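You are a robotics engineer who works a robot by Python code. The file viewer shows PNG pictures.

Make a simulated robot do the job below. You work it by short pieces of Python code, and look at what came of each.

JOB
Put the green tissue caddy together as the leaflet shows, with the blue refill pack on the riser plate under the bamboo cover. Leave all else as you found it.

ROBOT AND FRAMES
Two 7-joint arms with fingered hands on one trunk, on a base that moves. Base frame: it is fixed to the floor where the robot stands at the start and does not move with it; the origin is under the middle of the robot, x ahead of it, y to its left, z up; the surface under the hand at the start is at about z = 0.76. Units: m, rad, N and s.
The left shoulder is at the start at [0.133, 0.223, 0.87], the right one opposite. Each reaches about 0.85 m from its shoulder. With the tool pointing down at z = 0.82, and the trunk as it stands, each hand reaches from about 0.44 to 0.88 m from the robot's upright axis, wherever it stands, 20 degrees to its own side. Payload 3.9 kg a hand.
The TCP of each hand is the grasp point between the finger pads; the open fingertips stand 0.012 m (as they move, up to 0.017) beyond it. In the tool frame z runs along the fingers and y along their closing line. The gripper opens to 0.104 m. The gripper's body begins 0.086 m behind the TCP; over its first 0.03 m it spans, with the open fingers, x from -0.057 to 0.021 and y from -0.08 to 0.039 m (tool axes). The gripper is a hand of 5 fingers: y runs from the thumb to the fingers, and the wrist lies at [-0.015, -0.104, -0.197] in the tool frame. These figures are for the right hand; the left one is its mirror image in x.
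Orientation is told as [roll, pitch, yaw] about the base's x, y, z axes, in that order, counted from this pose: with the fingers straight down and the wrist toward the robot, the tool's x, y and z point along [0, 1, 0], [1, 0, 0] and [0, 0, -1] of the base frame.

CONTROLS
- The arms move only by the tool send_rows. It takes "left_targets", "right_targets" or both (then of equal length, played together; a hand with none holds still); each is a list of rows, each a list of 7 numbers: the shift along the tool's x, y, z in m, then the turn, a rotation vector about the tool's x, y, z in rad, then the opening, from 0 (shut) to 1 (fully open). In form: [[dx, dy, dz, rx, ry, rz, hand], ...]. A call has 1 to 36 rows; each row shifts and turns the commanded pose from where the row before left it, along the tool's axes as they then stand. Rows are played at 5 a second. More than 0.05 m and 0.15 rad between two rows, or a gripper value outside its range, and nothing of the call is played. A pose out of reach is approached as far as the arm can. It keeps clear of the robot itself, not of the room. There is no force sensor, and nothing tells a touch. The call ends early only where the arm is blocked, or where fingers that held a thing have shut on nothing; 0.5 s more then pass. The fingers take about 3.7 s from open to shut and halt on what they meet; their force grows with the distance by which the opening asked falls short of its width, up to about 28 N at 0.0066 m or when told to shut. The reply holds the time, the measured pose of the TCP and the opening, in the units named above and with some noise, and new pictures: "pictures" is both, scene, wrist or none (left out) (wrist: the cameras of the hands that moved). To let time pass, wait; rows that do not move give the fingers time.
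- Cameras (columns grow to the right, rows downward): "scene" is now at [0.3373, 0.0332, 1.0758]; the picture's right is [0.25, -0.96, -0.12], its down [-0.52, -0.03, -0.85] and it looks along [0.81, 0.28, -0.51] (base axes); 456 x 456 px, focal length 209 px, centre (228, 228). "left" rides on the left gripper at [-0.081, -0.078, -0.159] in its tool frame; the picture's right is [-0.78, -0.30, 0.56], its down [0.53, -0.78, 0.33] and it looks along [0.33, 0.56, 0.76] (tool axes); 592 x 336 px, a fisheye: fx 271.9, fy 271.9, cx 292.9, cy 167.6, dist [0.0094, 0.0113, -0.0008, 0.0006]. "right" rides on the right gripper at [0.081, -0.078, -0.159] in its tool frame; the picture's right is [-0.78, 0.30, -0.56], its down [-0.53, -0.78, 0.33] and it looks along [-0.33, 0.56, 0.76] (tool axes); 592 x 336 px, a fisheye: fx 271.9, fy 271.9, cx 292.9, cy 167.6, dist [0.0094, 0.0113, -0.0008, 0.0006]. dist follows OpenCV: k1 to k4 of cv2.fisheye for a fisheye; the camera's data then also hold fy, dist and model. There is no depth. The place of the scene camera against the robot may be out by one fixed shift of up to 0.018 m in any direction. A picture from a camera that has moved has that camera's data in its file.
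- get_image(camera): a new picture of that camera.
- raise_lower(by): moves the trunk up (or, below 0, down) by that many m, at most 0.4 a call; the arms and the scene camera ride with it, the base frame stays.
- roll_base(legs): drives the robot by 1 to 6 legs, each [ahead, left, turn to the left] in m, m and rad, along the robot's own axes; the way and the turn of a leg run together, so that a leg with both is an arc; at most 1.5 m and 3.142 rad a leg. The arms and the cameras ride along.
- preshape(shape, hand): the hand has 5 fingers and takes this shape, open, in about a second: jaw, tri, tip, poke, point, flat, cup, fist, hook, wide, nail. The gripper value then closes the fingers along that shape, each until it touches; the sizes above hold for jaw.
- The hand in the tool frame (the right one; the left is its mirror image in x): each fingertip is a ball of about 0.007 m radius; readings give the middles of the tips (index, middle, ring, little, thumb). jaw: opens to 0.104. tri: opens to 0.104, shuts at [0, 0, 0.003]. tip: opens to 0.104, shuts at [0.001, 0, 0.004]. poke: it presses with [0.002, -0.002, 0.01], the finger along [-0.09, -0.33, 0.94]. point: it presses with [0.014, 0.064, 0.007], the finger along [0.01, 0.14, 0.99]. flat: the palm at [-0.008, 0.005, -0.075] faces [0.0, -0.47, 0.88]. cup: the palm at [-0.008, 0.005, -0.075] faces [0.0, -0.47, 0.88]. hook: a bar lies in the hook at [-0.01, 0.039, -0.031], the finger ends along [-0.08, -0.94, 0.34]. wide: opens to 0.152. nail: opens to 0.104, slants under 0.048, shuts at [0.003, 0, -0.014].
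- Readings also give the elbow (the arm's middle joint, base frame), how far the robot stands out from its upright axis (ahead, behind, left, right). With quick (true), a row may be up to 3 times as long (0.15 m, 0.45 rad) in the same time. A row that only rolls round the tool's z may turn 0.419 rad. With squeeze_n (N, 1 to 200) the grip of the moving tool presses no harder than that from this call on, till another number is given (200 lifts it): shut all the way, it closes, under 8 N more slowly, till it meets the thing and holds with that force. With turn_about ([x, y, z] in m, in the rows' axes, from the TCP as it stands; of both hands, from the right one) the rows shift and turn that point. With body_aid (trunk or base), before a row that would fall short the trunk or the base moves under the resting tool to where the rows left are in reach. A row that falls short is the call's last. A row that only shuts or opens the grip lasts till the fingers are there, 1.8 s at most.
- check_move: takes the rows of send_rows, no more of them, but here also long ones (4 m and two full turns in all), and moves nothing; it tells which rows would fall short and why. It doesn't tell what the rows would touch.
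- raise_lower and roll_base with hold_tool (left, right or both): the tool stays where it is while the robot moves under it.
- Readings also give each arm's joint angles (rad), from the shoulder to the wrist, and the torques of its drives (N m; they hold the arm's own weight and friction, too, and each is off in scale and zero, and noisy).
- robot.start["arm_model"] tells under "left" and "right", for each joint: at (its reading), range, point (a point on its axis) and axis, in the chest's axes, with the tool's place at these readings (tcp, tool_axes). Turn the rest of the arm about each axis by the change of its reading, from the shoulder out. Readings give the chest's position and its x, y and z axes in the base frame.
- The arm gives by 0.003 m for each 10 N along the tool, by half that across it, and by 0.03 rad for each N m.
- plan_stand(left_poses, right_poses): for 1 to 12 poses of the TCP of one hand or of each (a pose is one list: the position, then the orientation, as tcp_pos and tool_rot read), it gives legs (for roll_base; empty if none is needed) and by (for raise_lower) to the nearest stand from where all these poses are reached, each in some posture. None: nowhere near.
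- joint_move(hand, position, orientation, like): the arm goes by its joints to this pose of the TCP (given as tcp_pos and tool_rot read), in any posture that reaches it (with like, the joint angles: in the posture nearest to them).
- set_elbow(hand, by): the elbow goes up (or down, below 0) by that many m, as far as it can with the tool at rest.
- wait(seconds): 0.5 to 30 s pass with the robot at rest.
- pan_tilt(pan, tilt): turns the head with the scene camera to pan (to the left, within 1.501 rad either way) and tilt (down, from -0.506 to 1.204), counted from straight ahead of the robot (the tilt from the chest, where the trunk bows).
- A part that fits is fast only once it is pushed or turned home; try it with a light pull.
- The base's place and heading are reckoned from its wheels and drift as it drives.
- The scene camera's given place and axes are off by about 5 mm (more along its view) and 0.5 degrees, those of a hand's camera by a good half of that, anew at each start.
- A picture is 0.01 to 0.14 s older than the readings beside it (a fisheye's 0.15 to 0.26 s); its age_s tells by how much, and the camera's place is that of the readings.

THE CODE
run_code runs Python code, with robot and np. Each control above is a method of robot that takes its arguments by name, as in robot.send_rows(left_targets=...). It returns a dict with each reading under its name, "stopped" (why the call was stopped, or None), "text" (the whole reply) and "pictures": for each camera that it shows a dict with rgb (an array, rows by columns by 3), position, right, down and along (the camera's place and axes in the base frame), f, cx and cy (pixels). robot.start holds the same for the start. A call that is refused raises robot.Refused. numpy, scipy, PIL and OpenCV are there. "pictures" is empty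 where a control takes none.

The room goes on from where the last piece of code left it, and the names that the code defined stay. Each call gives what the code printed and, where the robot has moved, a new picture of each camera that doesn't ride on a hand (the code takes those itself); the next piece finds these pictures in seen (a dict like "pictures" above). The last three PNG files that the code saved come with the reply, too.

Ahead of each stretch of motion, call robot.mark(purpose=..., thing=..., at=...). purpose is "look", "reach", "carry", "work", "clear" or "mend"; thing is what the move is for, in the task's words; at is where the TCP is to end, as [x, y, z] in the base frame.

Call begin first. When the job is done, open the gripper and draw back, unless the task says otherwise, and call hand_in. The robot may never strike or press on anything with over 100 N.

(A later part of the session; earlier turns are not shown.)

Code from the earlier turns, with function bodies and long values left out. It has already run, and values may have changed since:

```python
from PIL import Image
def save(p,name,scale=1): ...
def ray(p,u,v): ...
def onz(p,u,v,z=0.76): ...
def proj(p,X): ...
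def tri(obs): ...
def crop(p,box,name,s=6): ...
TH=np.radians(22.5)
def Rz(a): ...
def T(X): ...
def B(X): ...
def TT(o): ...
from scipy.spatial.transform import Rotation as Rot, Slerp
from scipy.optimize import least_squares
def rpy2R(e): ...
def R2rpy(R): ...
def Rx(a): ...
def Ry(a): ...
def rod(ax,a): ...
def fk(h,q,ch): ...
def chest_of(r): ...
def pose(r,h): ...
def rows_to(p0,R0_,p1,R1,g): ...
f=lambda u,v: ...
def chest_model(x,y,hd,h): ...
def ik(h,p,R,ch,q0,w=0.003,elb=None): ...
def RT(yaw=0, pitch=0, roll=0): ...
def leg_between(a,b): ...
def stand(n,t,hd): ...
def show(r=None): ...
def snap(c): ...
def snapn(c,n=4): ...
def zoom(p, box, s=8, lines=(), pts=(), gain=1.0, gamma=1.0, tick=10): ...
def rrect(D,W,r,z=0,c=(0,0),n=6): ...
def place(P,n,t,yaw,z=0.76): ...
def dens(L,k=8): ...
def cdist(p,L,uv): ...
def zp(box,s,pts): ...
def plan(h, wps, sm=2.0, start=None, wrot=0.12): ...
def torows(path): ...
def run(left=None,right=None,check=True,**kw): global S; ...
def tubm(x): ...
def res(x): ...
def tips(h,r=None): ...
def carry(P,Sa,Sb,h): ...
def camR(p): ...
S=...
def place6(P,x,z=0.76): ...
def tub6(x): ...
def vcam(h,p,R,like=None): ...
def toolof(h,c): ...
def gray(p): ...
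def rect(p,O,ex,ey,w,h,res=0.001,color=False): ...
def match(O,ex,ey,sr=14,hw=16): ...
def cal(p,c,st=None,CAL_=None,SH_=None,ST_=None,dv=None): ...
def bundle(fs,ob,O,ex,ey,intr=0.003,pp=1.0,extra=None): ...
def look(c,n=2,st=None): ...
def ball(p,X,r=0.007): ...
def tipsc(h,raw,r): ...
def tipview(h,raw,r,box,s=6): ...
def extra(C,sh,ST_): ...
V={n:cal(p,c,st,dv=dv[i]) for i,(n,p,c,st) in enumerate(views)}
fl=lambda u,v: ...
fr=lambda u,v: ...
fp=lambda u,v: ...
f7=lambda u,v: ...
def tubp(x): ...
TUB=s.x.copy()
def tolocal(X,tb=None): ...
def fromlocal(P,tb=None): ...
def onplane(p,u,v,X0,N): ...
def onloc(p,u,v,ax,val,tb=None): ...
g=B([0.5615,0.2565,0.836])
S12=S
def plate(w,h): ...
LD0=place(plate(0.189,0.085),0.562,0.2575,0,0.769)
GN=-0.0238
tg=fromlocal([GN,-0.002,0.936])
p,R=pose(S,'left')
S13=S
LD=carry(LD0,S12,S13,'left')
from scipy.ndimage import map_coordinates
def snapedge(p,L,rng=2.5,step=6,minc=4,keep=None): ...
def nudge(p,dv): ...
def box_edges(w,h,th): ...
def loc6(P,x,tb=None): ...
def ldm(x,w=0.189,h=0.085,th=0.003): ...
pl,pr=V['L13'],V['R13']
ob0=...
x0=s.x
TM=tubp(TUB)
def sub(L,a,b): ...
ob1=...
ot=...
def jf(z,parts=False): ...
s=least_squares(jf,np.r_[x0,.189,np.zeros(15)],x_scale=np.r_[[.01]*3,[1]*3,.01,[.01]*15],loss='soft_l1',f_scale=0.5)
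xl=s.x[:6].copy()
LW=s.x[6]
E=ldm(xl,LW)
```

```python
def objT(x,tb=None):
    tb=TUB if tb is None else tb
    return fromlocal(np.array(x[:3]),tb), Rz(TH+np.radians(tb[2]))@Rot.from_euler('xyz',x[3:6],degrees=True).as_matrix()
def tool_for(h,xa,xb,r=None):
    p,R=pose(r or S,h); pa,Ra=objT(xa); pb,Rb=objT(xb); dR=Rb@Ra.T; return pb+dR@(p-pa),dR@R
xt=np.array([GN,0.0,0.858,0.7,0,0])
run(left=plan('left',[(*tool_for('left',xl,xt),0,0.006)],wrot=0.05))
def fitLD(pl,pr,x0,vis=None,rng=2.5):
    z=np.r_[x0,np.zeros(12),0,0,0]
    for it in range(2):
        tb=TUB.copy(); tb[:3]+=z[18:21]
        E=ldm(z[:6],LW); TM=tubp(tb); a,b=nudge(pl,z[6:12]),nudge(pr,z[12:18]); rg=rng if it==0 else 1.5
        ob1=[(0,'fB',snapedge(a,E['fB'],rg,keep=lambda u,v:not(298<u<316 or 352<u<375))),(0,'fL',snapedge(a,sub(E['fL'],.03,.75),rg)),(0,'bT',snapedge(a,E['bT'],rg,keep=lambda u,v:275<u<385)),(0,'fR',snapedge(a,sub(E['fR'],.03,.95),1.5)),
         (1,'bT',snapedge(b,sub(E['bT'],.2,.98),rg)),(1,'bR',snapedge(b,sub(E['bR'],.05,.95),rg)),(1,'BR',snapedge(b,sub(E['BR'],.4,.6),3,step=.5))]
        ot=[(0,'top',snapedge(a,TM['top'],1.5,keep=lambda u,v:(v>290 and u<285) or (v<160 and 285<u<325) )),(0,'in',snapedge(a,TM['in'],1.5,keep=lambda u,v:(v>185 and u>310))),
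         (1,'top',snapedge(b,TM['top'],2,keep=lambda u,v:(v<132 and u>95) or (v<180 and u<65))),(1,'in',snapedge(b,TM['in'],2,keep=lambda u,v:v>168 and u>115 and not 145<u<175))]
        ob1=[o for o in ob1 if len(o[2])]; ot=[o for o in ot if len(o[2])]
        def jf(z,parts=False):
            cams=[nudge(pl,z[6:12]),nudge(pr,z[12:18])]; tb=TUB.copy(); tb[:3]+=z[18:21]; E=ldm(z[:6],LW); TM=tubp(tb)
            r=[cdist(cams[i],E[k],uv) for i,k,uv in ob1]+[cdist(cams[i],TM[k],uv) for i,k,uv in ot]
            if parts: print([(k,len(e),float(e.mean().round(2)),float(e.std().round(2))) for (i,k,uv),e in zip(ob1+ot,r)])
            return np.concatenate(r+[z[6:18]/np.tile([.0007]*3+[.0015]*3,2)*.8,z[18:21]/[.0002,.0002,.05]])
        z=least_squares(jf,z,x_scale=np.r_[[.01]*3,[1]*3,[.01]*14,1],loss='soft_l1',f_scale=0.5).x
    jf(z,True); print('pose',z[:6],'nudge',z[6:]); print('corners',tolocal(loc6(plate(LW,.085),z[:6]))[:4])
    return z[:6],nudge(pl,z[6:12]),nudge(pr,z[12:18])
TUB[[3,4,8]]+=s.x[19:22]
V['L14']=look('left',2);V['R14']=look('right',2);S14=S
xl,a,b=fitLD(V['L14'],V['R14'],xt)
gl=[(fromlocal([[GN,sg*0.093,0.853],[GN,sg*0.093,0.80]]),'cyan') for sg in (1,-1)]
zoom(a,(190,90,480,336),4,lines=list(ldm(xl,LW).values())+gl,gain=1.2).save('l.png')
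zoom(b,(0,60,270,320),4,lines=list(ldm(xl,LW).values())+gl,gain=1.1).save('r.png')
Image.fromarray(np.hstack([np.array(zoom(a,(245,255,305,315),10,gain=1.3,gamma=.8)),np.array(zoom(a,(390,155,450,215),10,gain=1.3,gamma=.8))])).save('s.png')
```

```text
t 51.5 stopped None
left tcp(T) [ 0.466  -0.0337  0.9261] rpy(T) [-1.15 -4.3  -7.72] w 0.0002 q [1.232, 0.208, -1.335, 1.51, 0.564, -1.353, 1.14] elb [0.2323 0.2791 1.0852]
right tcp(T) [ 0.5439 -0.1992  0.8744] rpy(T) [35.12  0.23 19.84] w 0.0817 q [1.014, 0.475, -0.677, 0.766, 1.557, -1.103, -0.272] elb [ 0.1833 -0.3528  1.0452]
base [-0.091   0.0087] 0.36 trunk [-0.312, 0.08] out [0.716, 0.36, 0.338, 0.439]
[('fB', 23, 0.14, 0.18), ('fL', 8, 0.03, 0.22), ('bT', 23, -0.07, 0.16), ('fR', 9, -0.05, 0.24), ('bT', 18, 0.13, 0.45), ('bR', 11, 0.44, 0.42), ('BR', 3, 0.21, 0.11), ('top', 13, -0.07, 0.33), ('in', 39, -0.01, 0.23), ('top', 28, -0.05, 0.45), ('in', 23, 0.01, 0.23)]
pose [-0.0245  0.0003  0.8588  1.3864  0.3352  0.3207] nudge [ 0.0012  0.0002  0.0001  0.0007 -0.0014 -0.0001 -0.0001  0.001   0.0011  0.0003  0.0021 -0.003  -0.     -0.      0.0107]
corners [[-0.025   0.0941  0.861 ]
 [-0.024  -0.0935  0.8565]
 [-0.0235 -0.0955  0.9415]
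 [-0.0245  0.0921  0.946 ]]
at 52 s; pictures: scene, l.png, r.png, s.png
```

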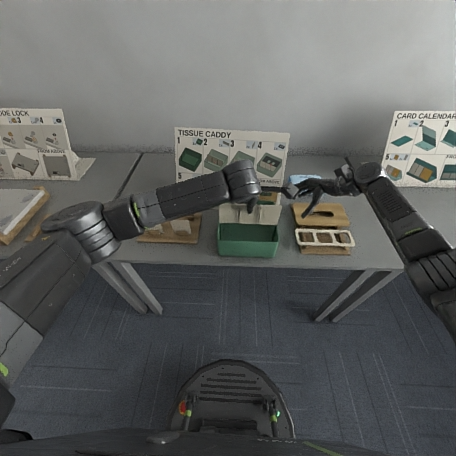

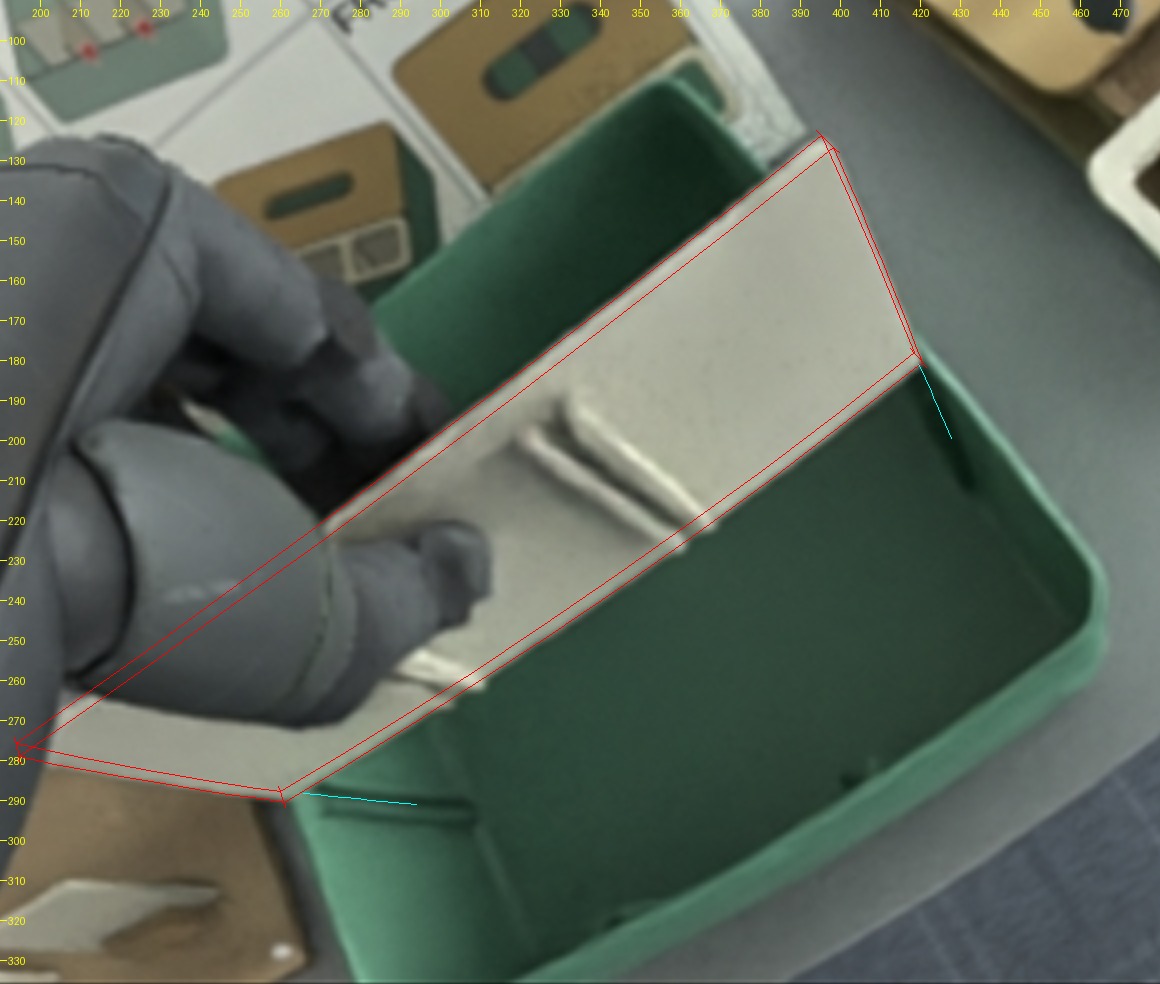

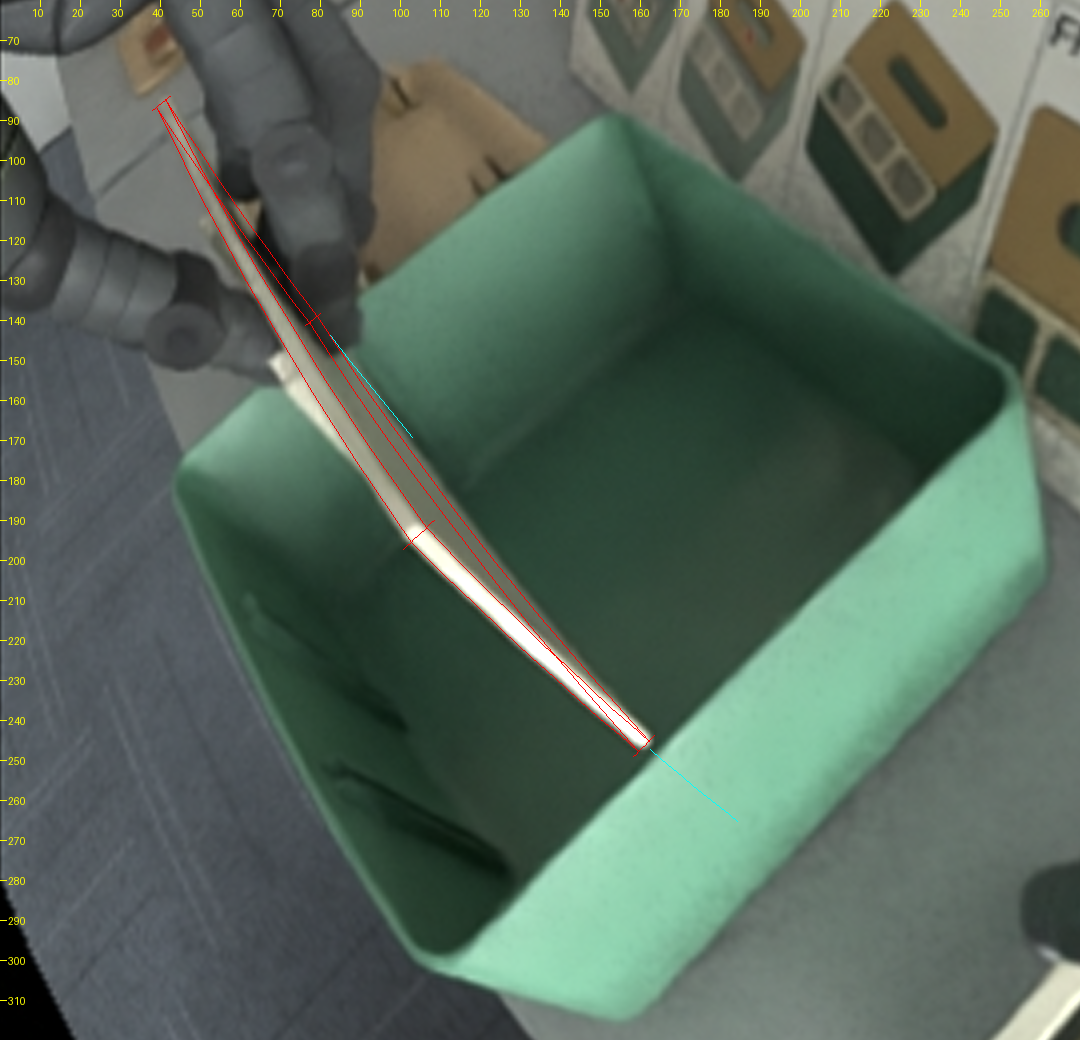

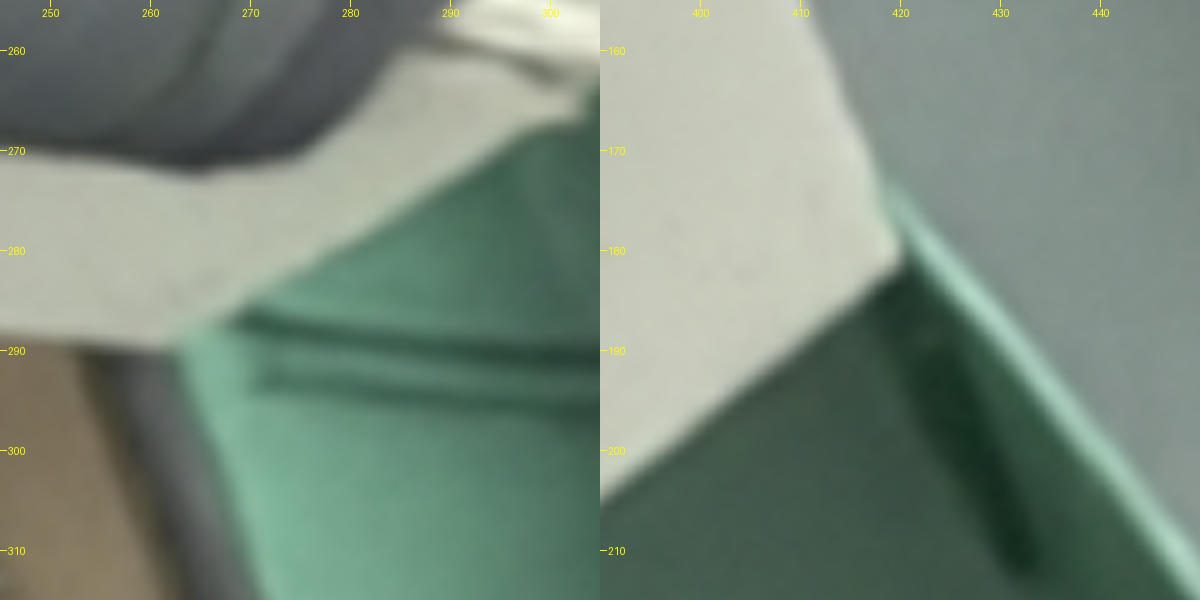

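```python
x1=np.array([GN+.0002,0.0003,0.854,1.2,0,0]); x2=np.array([GN+.0002,-0.0003,0.850,0.5,0,0]); xt=np.array([GN+.0002,0,0.832,0,0,0])
run(left=plan('left',[(*tool_for('left',xl,x1),0,0.003),(*tool_for('left',xl,x2),0,0.003),(*tool_for('left',xl,xt),0,0.005)],wrot=0.03,sm=1))
V['L15']=look('left',1);V['R15']=look('right',1)
xl,a,b=fitLD(V['L15'],V['R15'],xt)
zoom(a,(190,90,480,336),4,gain=1.2).save('l.png')
zoom(b,(0,60,270,320),4,lines=list(ldm(xl,LW).values())+gl,gain=1.1).save('r.png')
```

```text
t 53.6 stopped None
left tcp(T) [ 0.4683 -0.0317  0.8992] rpy(T) [-2.06 -5.04 -7.89] w 0.0005 q [1.19, 0.225, -1.367, 1.496, 0.522, -1.276, 1.164] elb [0.2278 0.2892 1.0738]
right tcp(T) [ 0.5438 -0.1992  0.8744] rpy(T) [35.07  0.29 19.9 ] w 0.0817 q [1.014, 0.475, -0.677, 0.763, 1.557, -1.101, -0.274] elb [ 0.1841 -0.3546  1.0491]
base [-0.091   0.0087] 0.36 trunk [-0.312, 0.08] out [0.716, 0.359, 0.343, 0.438]
[('fB', 11, 0.02, 0.66), ('fL', 2, 0.98, 1.19), ('bT', 10, 0.19, 0.81), ('fR', 3, 0.57, 0.17), ('bT', 15, -0.06, 0.71), ('bR', 5, 0.52, 0.63), ('BR', 3, -1.49, 0.07), ('top', 10, 0.04, 0.36), ('in', 40, -0.06, 0.26), ('top', 26, -0.04, 0.52), ('in', 24, 0.1, 0.29)]
pose [-0.0233  0.002   0.835   2.0709 -1.0206  0.3637] nudge [ 0.0003 -0.0003  0.0008 -0.0005 -0.0008 -0.0002 -0.001   0.0002  0.0019  0.0001  0.0005 -0.0022  0.      0.      0.0169]
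corners [[-0.0239  0.0958  0.8384]
 [-0.0226 -0.0917  0.8316]
 [-0.0241 -0.0948  0.9166]
 [-0.0254  0.0927  0.9233]]
at 54 s; pictures: scene, l.png, r.png
```

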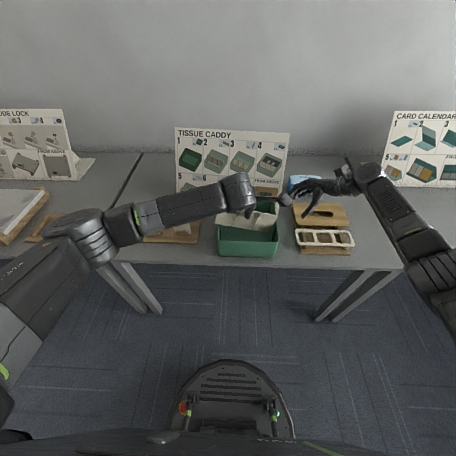

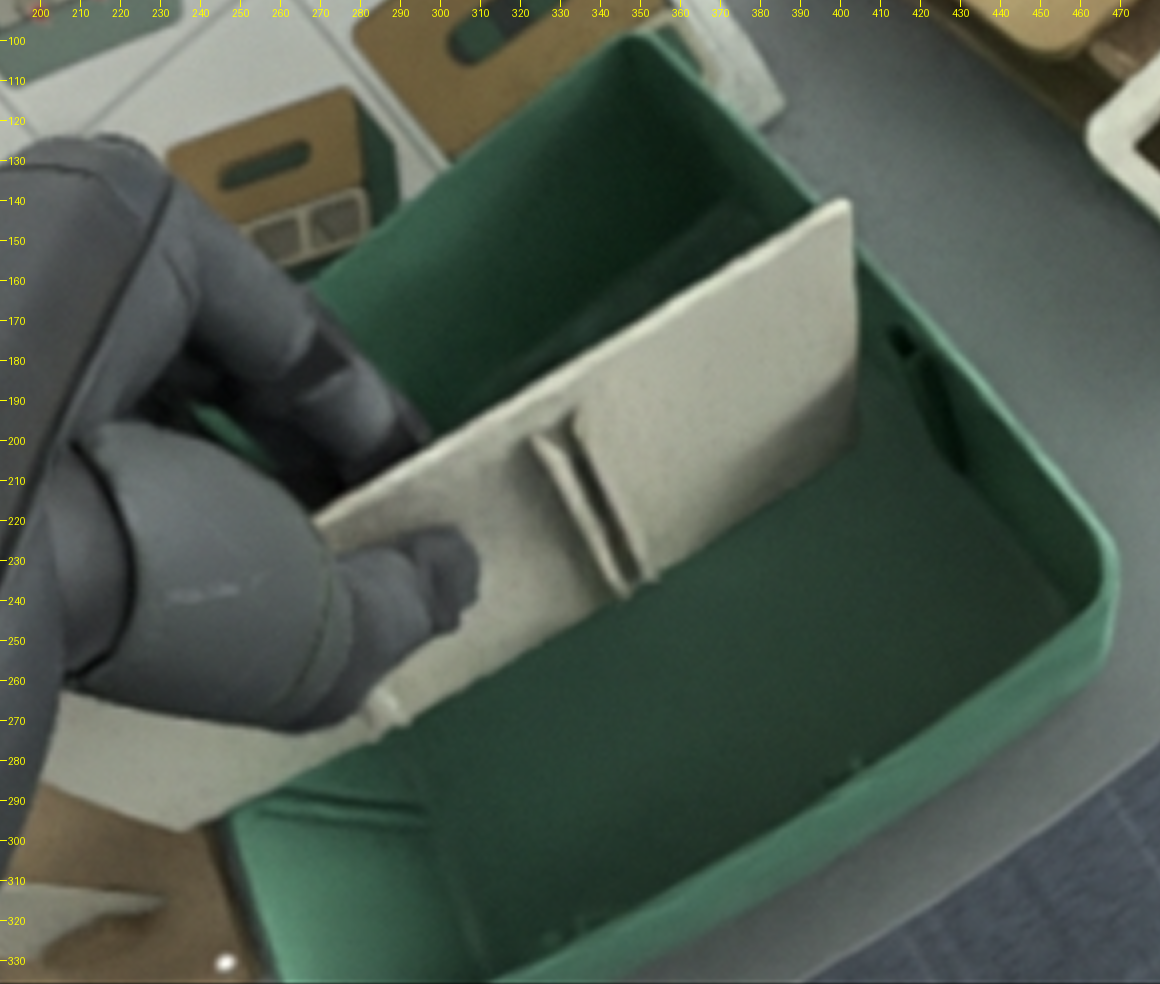

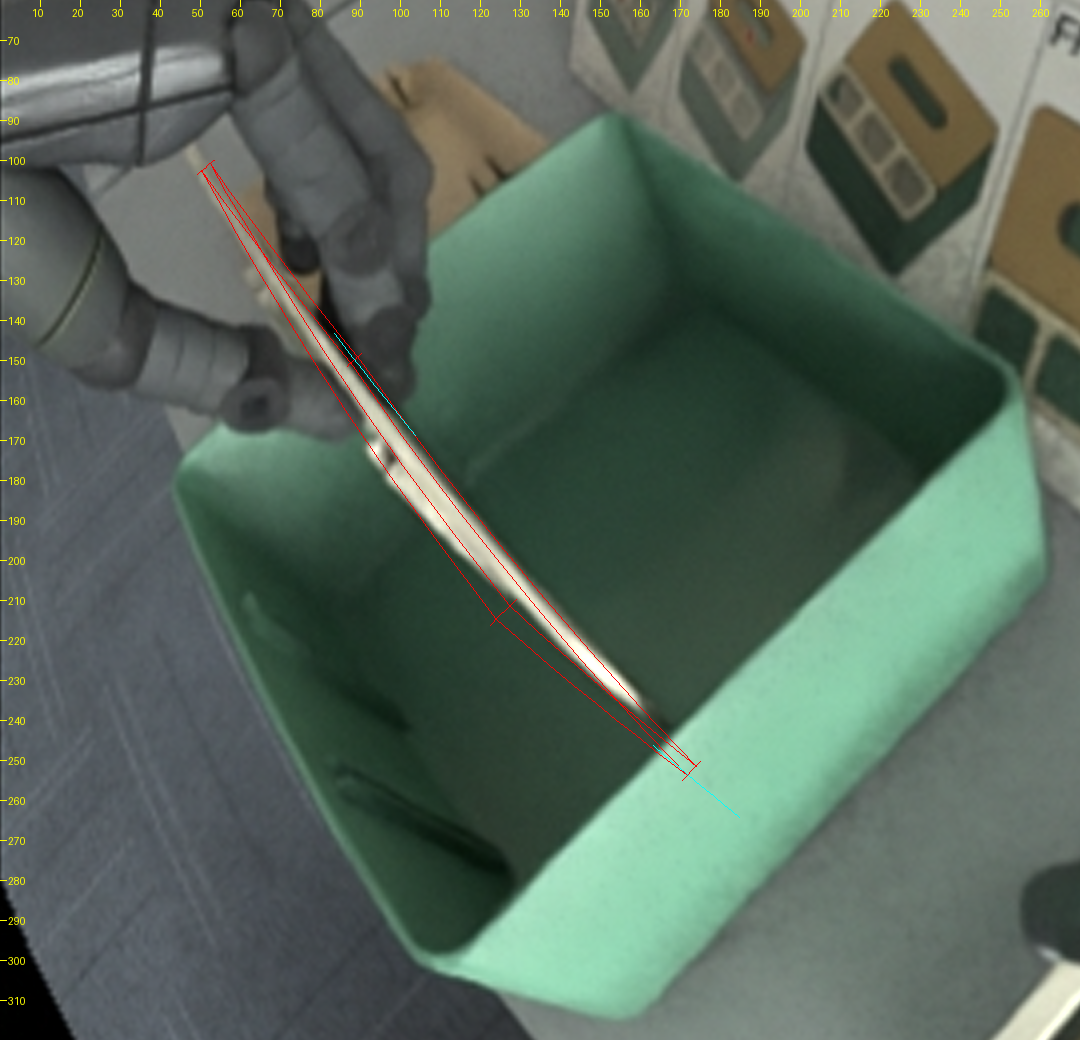

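```python
pl,pr=V['L15'],V['R15'];S15=S
ob0=[(pl,'fB',zp((190,90),4,[(800,489),(700,553),(500,668),(280,786)])),(pl,'fL',zp((190,90),4,[(60,789),(170,828)])),(pl,'bT',zp((190,90),4,[(780,235),(600,345),(380,472)])),(pl,'fR',zp((190,90),4,[(853,230),(858,340)])),
     (pr,'bT',zp((0,60),4,[(198,148),(400,417),(480,518)])),(pr,'bR',zp((0,60),4,[(570,622),(636,692)])),(pr,'TL',zp((0,60),4,[(188,143)]))]
s=least_squares(lambda x:np.concatenate([cdist(p,ldm(x,LW)[k],uv) for p,k,uv in ob0]),[GN,0.01,0.835,12,0,0],x_scale=[.01]*3+[1]*3); print(s.x,s.fun.round(1))
xl=s.x; print(tolocal(loc6(plate(LW,.085),xl))); print(S['left_fingertips'])
zoom(pl,(190,90,480,336),4,lines=list(ldm(xl,LW).values())+list(tubp(TUB).values()),gain=1.2).save('l.png')
zoom(pr,(0,60,270,320),4,lines=list(ldm(xl,LW).values())+gl,gain=1.1).save('r.png')
```

```text
[-0.024   0.0181  0.831  11.9314  1.3193  2.112 ] [ 0.8  0.5 -1.  -1.7 -1.6 -1.3  1.2 -0.1 -2.3  1.8 -0.3  1.  -0.9 -0.3 -0.9  0.2  2.8]
[[-0.0269  0.1099  0.8504]
 [-0.0211 -0.0736  0.8116]
 [-0.0185 -0.0911  0.8947]
 [-0.0244  0.0924  0.9335]
 [-0.0269  0.1099  0.8504]]
[[-0.0011, 0.0055, 0.0022], [0.0108, 0.0046, 0.0035], [0.0283, 0.0037, 0.0001], [0.0417, 0.0027, -0.0134], [0.0021, -0.0061, 0.0021]]
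at 54 s; pictures: l.png, r.png
```

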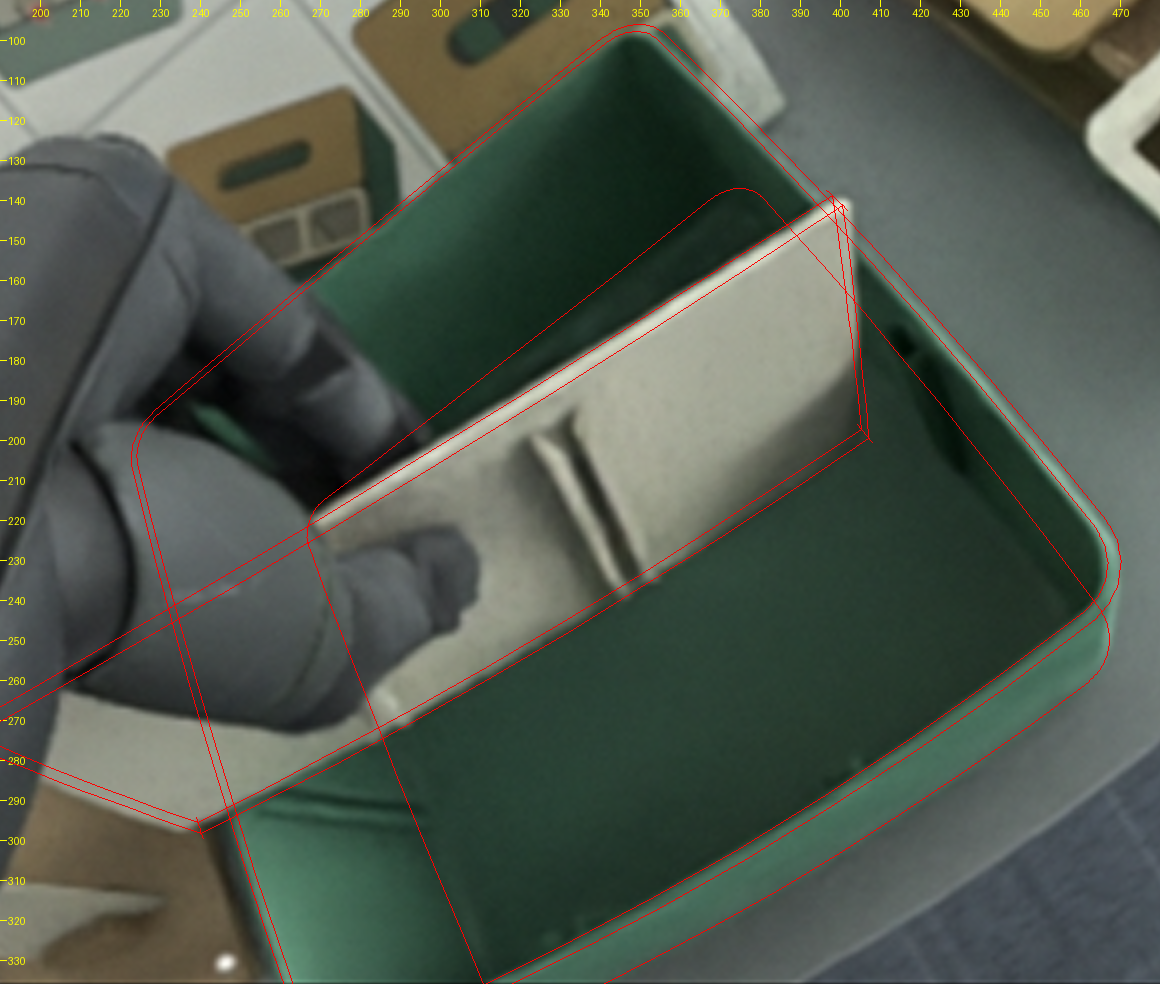

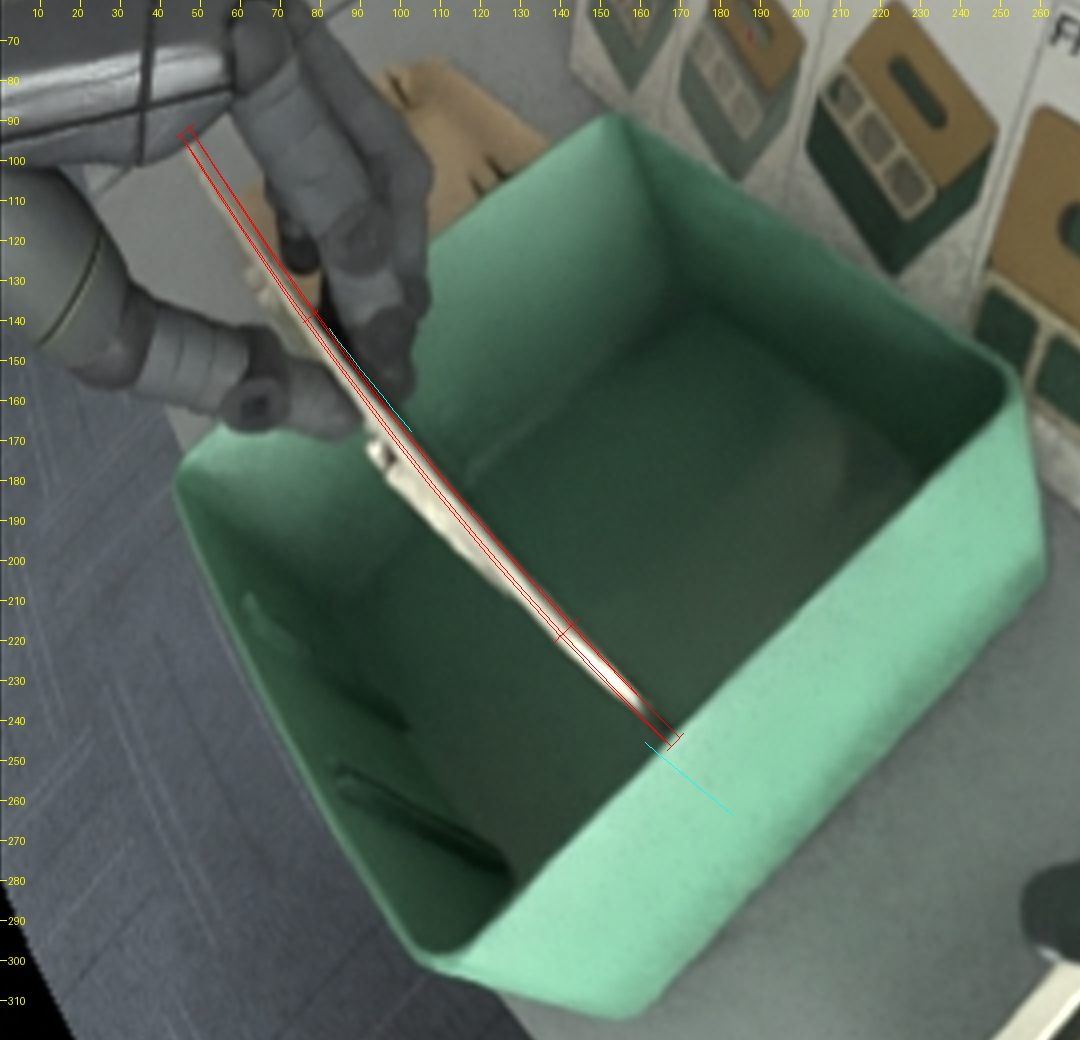

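```python
robot.mark(purpose='mend',thing='long divider',at=fromlocal([GN,0,0.93]).tolist())
xl=np.array([-0.025,0.0185,0.836,12.8,1.3,2.0]); xt=np.array([GN,0.005,0.862,3.0,0,0])
x1=xl+[0,0,0.007,0,0,0]
run(left=plan('left',[(*tool_for('left',xl,x1),0,0.006),(*tool_for('left',xl,xt),0,0.008)],wrot=0.05,sm=1.5),squeeze_n=26)
V['L16']=look('left',2);V['R16']=look('right',2); print(S['left_fingertips'])
zoom(V['L16'],(190,90,480,336),4,gain=1.2,lines=list(ldm(xt,LW).values())+gl).save('l.png')
zoom(V['R16'],(0,60,270,320),4,lines=list(ldm(xt,LW).values())+gl,gain=1.1).save('r.png')
```

```text
t 55.2 stopped None
left tcp(T) [ 0.466  -0.0361  0.9263] rpy(T) [-11.92  -7.96  -8.86] w 0.0 q [1.155, 0.312, -1.285, 1.597, 0.545, -1.161, 1.185] elb [0.2186 0.3106 1.0654]
right tcp(T) [ 0.5438 -0.1992  0.8744] rpy(T) [35.07  0.17 19.73] w 0.0817 q [1.014, 0.475, -0.677, 0.763, 1.557, -1.101, -0.274] elb [ 0.1841 -0.3546  1.0491]
base [-0.091   0.0087] 0.36 trunk [-0.312, 0.08] out [0.716, 0.359, 0.374, 0.438]
[[-0.0057, 0.0067, 0.0041], [0.011, 0.0062, 0.0039], [0.0271, 0.0038, 0.0011], [0.0422, 0.0044, -0.0128], [0.0002, -0.0064, 0.0017]]
at 55 s; pictures: scene, l.png, r.png
```

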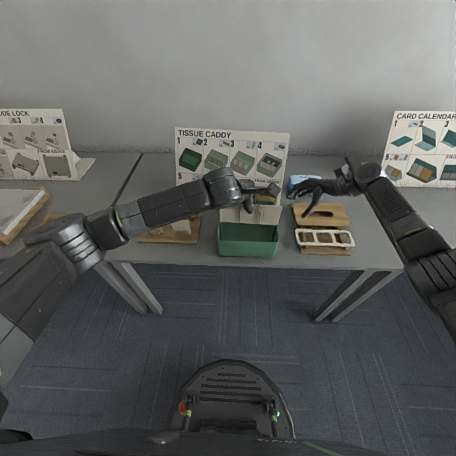

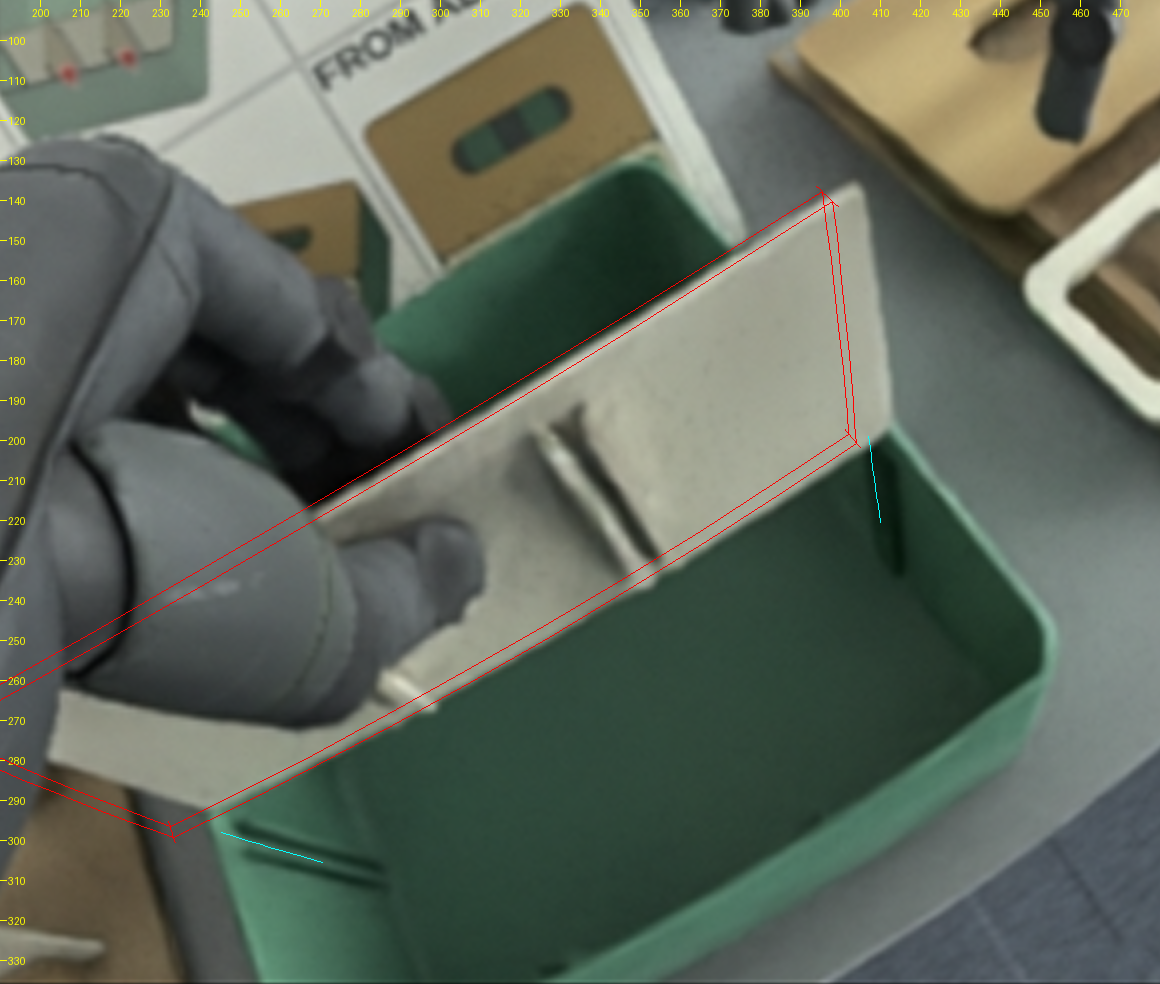

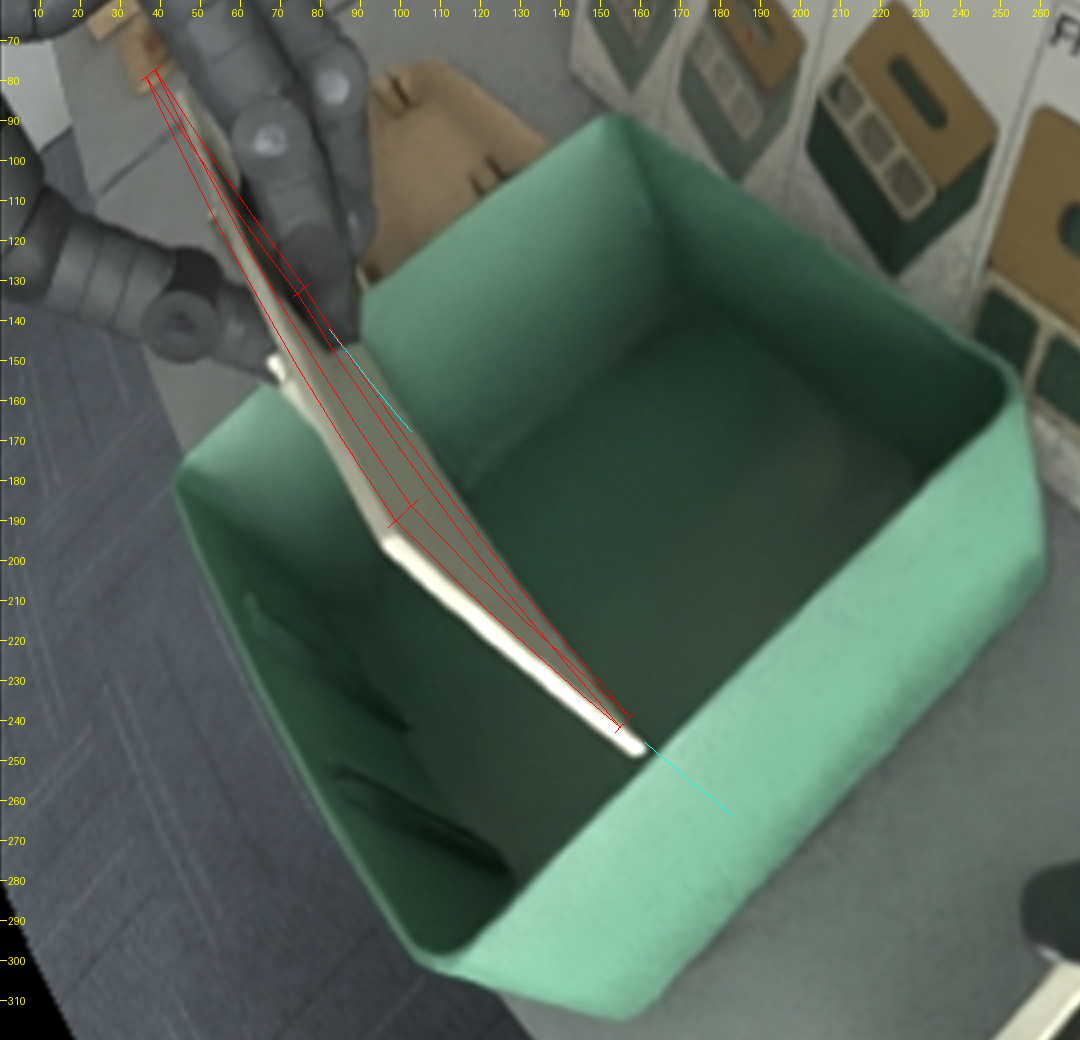

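```python
pl,pr=V['L16'],V['R16'];S16=S
ob0=[(pl,'fB',zp((190,90),4,[(860,450),(750,520),(550,639),(300,770)])),(pl,'fL',zp((190,90),4,[(70,766),(190,803)])),(pl,'bT',zp((190,90),4,[(820,199),(600,331),(380,469)])),(pl,'fR',zp((190,90),4,[(867,220),(890,400)])),
     (pr,'fT',zp((0,60),4,[(330,440),(375,528)])),(pr,'fR',zp((0,60),4,[(420,582),(600,733)])),(pr,'bB',zp((0,60),4,[(380,374),(480,518),(600,688)])),(pr,'BR',zp((0,60),4,[(643,753)])),(pr,'TR',zp((0,60),4,[(388,540)]))]
s=least_squares(lambda x:np.concatenate([cdist(p,ldm(x,LW)[k],uv) for p,k,uv in ob0]),xt,x_scale=[.01]*3+[1]*3); print(s.x,s.fun.round(1))
def fitLD(pl,pr,x0,rng=2.5,free=False):
    z=np.r_[x0,np.zeros(12),0,0,0,0,0]
    for it in range(2):
        tb=TUB.copy(); tb[:3]+=z[18:21]
        E=ldm(z[:6],LW+z[21],.085+z[22]); TM=tubp(tb); a,b=nudge(pl,z[6:12]),nudge(pr,z[12:18]); rg=rng if it==0 else 1.5
        ob1=[(0,'fB',np.vstack([snapedge(a,sub(E['fB'],*ab),rg) for ab in ((.02,.27),(.4,.6),(.73,.98))])),(0,'fL',snapedge(a,sub(E['fL'],.03,.6),rg)),(0,'bT',snapedge(a,E['bT'],rg,keep=lambda u,v:275<u<385)),(0,'fR',snapedge(a,sub(E['fR'],.03,.95),rg)),
         (1,'fT',snapedge(b,sub(E['fT'],.8,.98),rg)),(1,'fR',snapedge(b,sub(E['fR'],.05,.95),rg)),(1,'bB',snapedge(b,sub(E['bB'],.2,.9),rg)),(1,'BR',snapedge(b,sub(E['BR'],.4,.6),3,step=.5)),(1,'TR',snapedge(b,sub(E['TR'],.4,.6),3,step=.5))]
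        ot=[(0,'top',snapedge(a,TM['top'],1.5,keep=lambda u,v:(v>298 and u<285) or (v<165 and 288<u<325) )),(0,'in',snapedge(a,TM['in'],1.5,keep=lambda u,v:(v>203 and u>310))),
         (1,'top',snapedge(b,TM['top'],2,keep=lambda u,v:(v<132 and u>95) or (v<180 and u<65))),(1,'in',snapedge(b,TM['in'],2,keep=lambda u,v:v>168 and u>115 and not 145<u<175))]
        ob1=[o for o in ob1 if len(o[2])]; ot=[o for o in ot if len(o[2])]
        def jf(z,parts=False):
            cams=[nudge(pl,z[6:12]),nudge(pr,z[12:18])]; tb=TUB.copy(); tb[:3]+=z[18:21]; E=ldm(z[:6],LW+z[21],.085+z[22]); TM=tubp(tb)
            r=[cdist(cams[i],E[k],uv) for i,k,uv in ob1]+[cdist(cams[i],TM[k],uv) for i,k,uv in ot]
            if parts: print([(k,len(e),float(e.mean().round(2)),float(e.std().round(2))) for (i,k,uv),e in zip(ob1+ot,r)])
            return np.concatenate(r+[z[6:18]/np.tile([.0007]*3+[.0015]*3,2)*.8,z[18:21]/[.0002,.0002,.05],z[21:]/(.003 if free else 1e-5)])
        z=least_squares(jf,z,x_scale=np.r_[[.01]*3,[1]*3,[.01]*14,1,.01,.01],loss='soft_l1',f_scale=0.5).x
    jf(z,True); print('pose',z[:6],'nudge',z[6:]); print('corners',tolocal(loc6(plate(LW+z[21],.085+z[22]),z[:6]))[:4])
    return z[:6],nudge(pl,z[6:12]),nudge(pr,z[12:18])
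xl,a,b=fitLD(pl,pr,s.x,free=True); print(TUB)
Image.fromarray(np.vstack([np.hstack([np.array(zoom(a,(220,270,280,330),10,gain=1.3,gamma=.8,lines=L)),np.array(zoom(a,(380,170,440,230),10,gain=1.3,gamma=.8,lines=L))]) for L in ([],list(ldm(xl,LW).values())+list(tubp(TUB).values())+gl)])).save('s.png')
```

```text
[-0.0224 -0.0039  0.8589 -0.1239 -0.383  -2.2649] [ 1.   0.9  0.7  0.2 -1.3 -0.   0.1 -1.4 -0.5  0.3  0.2 -0.4  0.3 -0.9  0.1 -0.3 -1.9 -1.   0.3 -0.2]
[('fB', 22, 0.05, 0.2), ('fL', 6, 0.0, 0.15), ('bT', 22, -0.02, 0.14), ('fR', 9, 0.07, 0.31), ('fT', 5, 0.09, 0.13), ('fR', 12, 0.05, 0.14), ('bB', 16, -0.03, 0.14), ('BR', 3, -0.17, 0.12), ('TR', 4, 0.07, 0.14), ('top', 12, 0.08, 0.34), ('in', 34, -0.0, 0.2), ('top', 27, 0.01, 0.41), ('in', 24, 0.04, 0.26)]
pose [-0.0219 -0.0015  0.8582  0.1117 -1.0287 -2.3625] nudge [ 0.0002  0.0019 -0.0001  0.0007  0.0001  0.0002 -0.0003  0.0007  0.0015  0.0001  0.0015 -0.0022 -0.     -0.      0.0134  0.0003  0.0022]
corners [[-0.018   0.0924  0.8584]
 [-0.0258 -0.0954  0.858 ]
 [-0.0273 -0.0955  0.9452]
 [-0.0196  0.0923  0.9455]]
[ 0.4914 -0.0327 -0.3087  0.1895  0.1947  0.8535  0.013   0.7678  0.0024]
at 55 s; pictures: s.png
```

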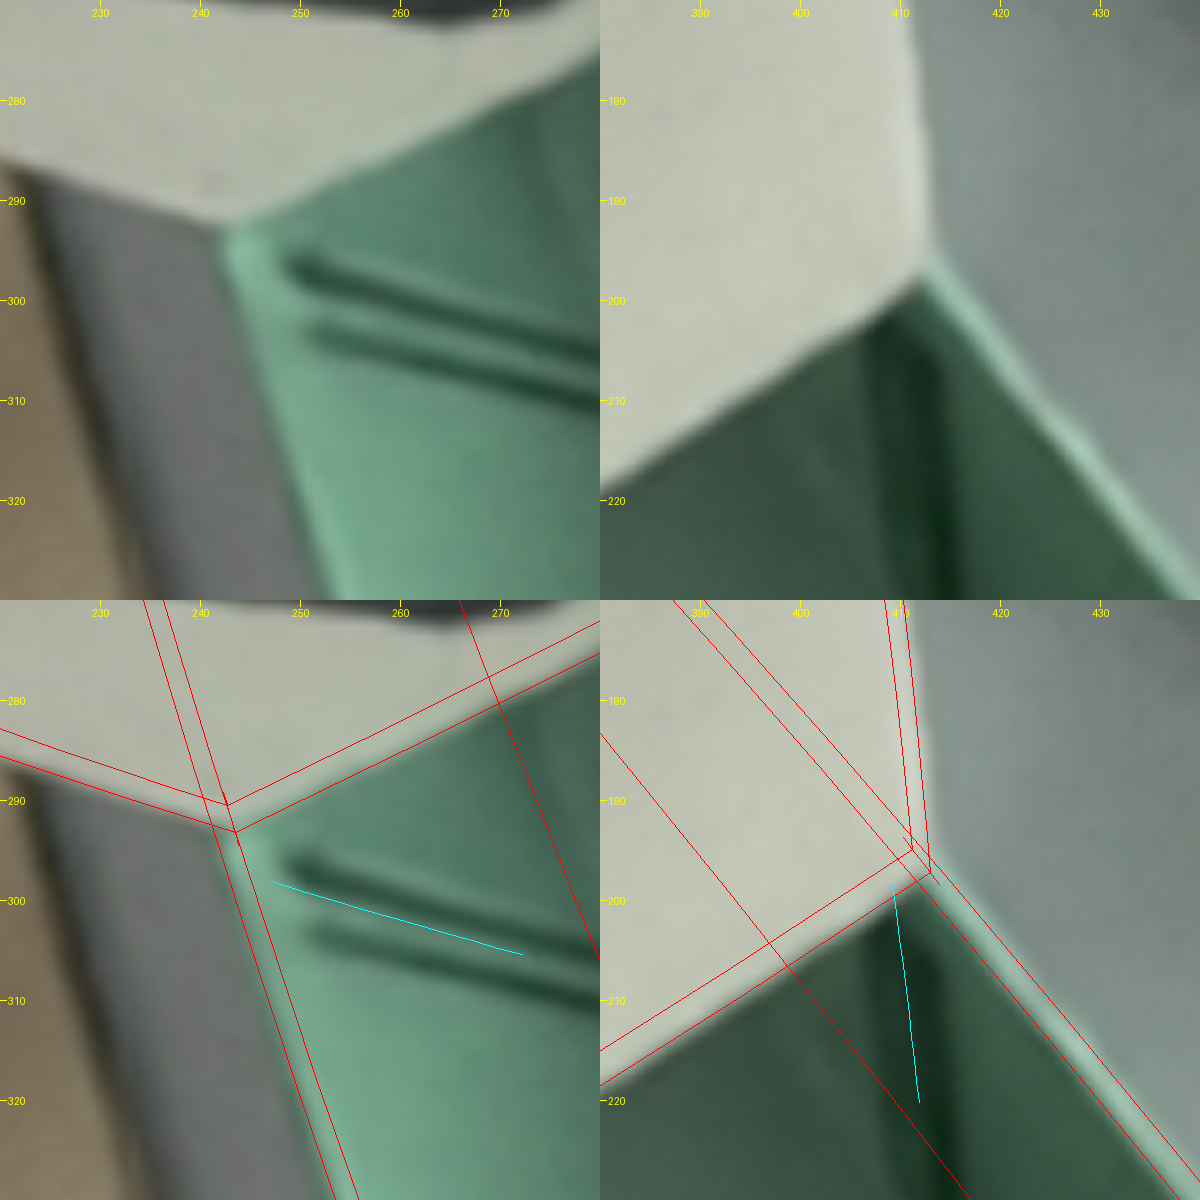

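```python
LH=0.087; LW=0.188
xs=[[GN,0.0035,0.861,2.0,0,0],[GN,0.003,0.854,3.5,0,0],[GN,-0.003,0.854,3.0,0,0],[GN,-0.003,0.851,0.5,0,0],[GN,-0.0028,0.846,-0.8,0,0]]
run(left=plan('left',[(*tool_for('left',xl,np.array(x)),0,0.003,1.5) for x in xs],wrot=0.025,sm=1))
V['L17']=look('left',2);V['R17']=look('right',2); print(S['left_fingertips'])
xt=np.array([GN,-0.001,0.846,0.5,0,0])
zoom(V['L17'],(190,90,480,336),4,gain=1.2,lines=list(tubp(TUB).values())[:1]).save('l.png')
zoom(V['R17'],(0,60,270,320),4,lines=list(ldm(xt,LW,LH).values())+gl,gain=1.1).save('r.png')
```

```text
t 57.9 stopped None
left tcp(T) [ 0.4663 -0.0355  0.9149] rpy(T) [-12.89  -6.99  -6.34] w 0.0 q [1.145, 0.305, -1.299, 1.583, 0.527, -1.162, 1.239] elb [0.2182 0.3111 1.0612]
right tcp(T) [ 0.5439 -0.1989  0.8743] rpy(T) [35.12  0.23 19.96] w 0.0817 q [1.014, 0.475, -0.677, 0.764, 1.557, -1.103, -0.274] elb [ 0.1851 -0.3528  1.0467]
base [-0.091   0.0087] 0.36 trunk [-0.312, 0.08] out [0.716, 0.36, 0.372, 0.438]
[[-0.0084, 0.0058, 0.0039], [0.0106, 0.0051, 0.0038], [0.0278, 0.0027, 0.0001], [0.0422, 0.0033, -0.0134], [-0.0008, -0.0058, 0.0022]]
at 58 s; pictures: scene, l.png, r.png
```

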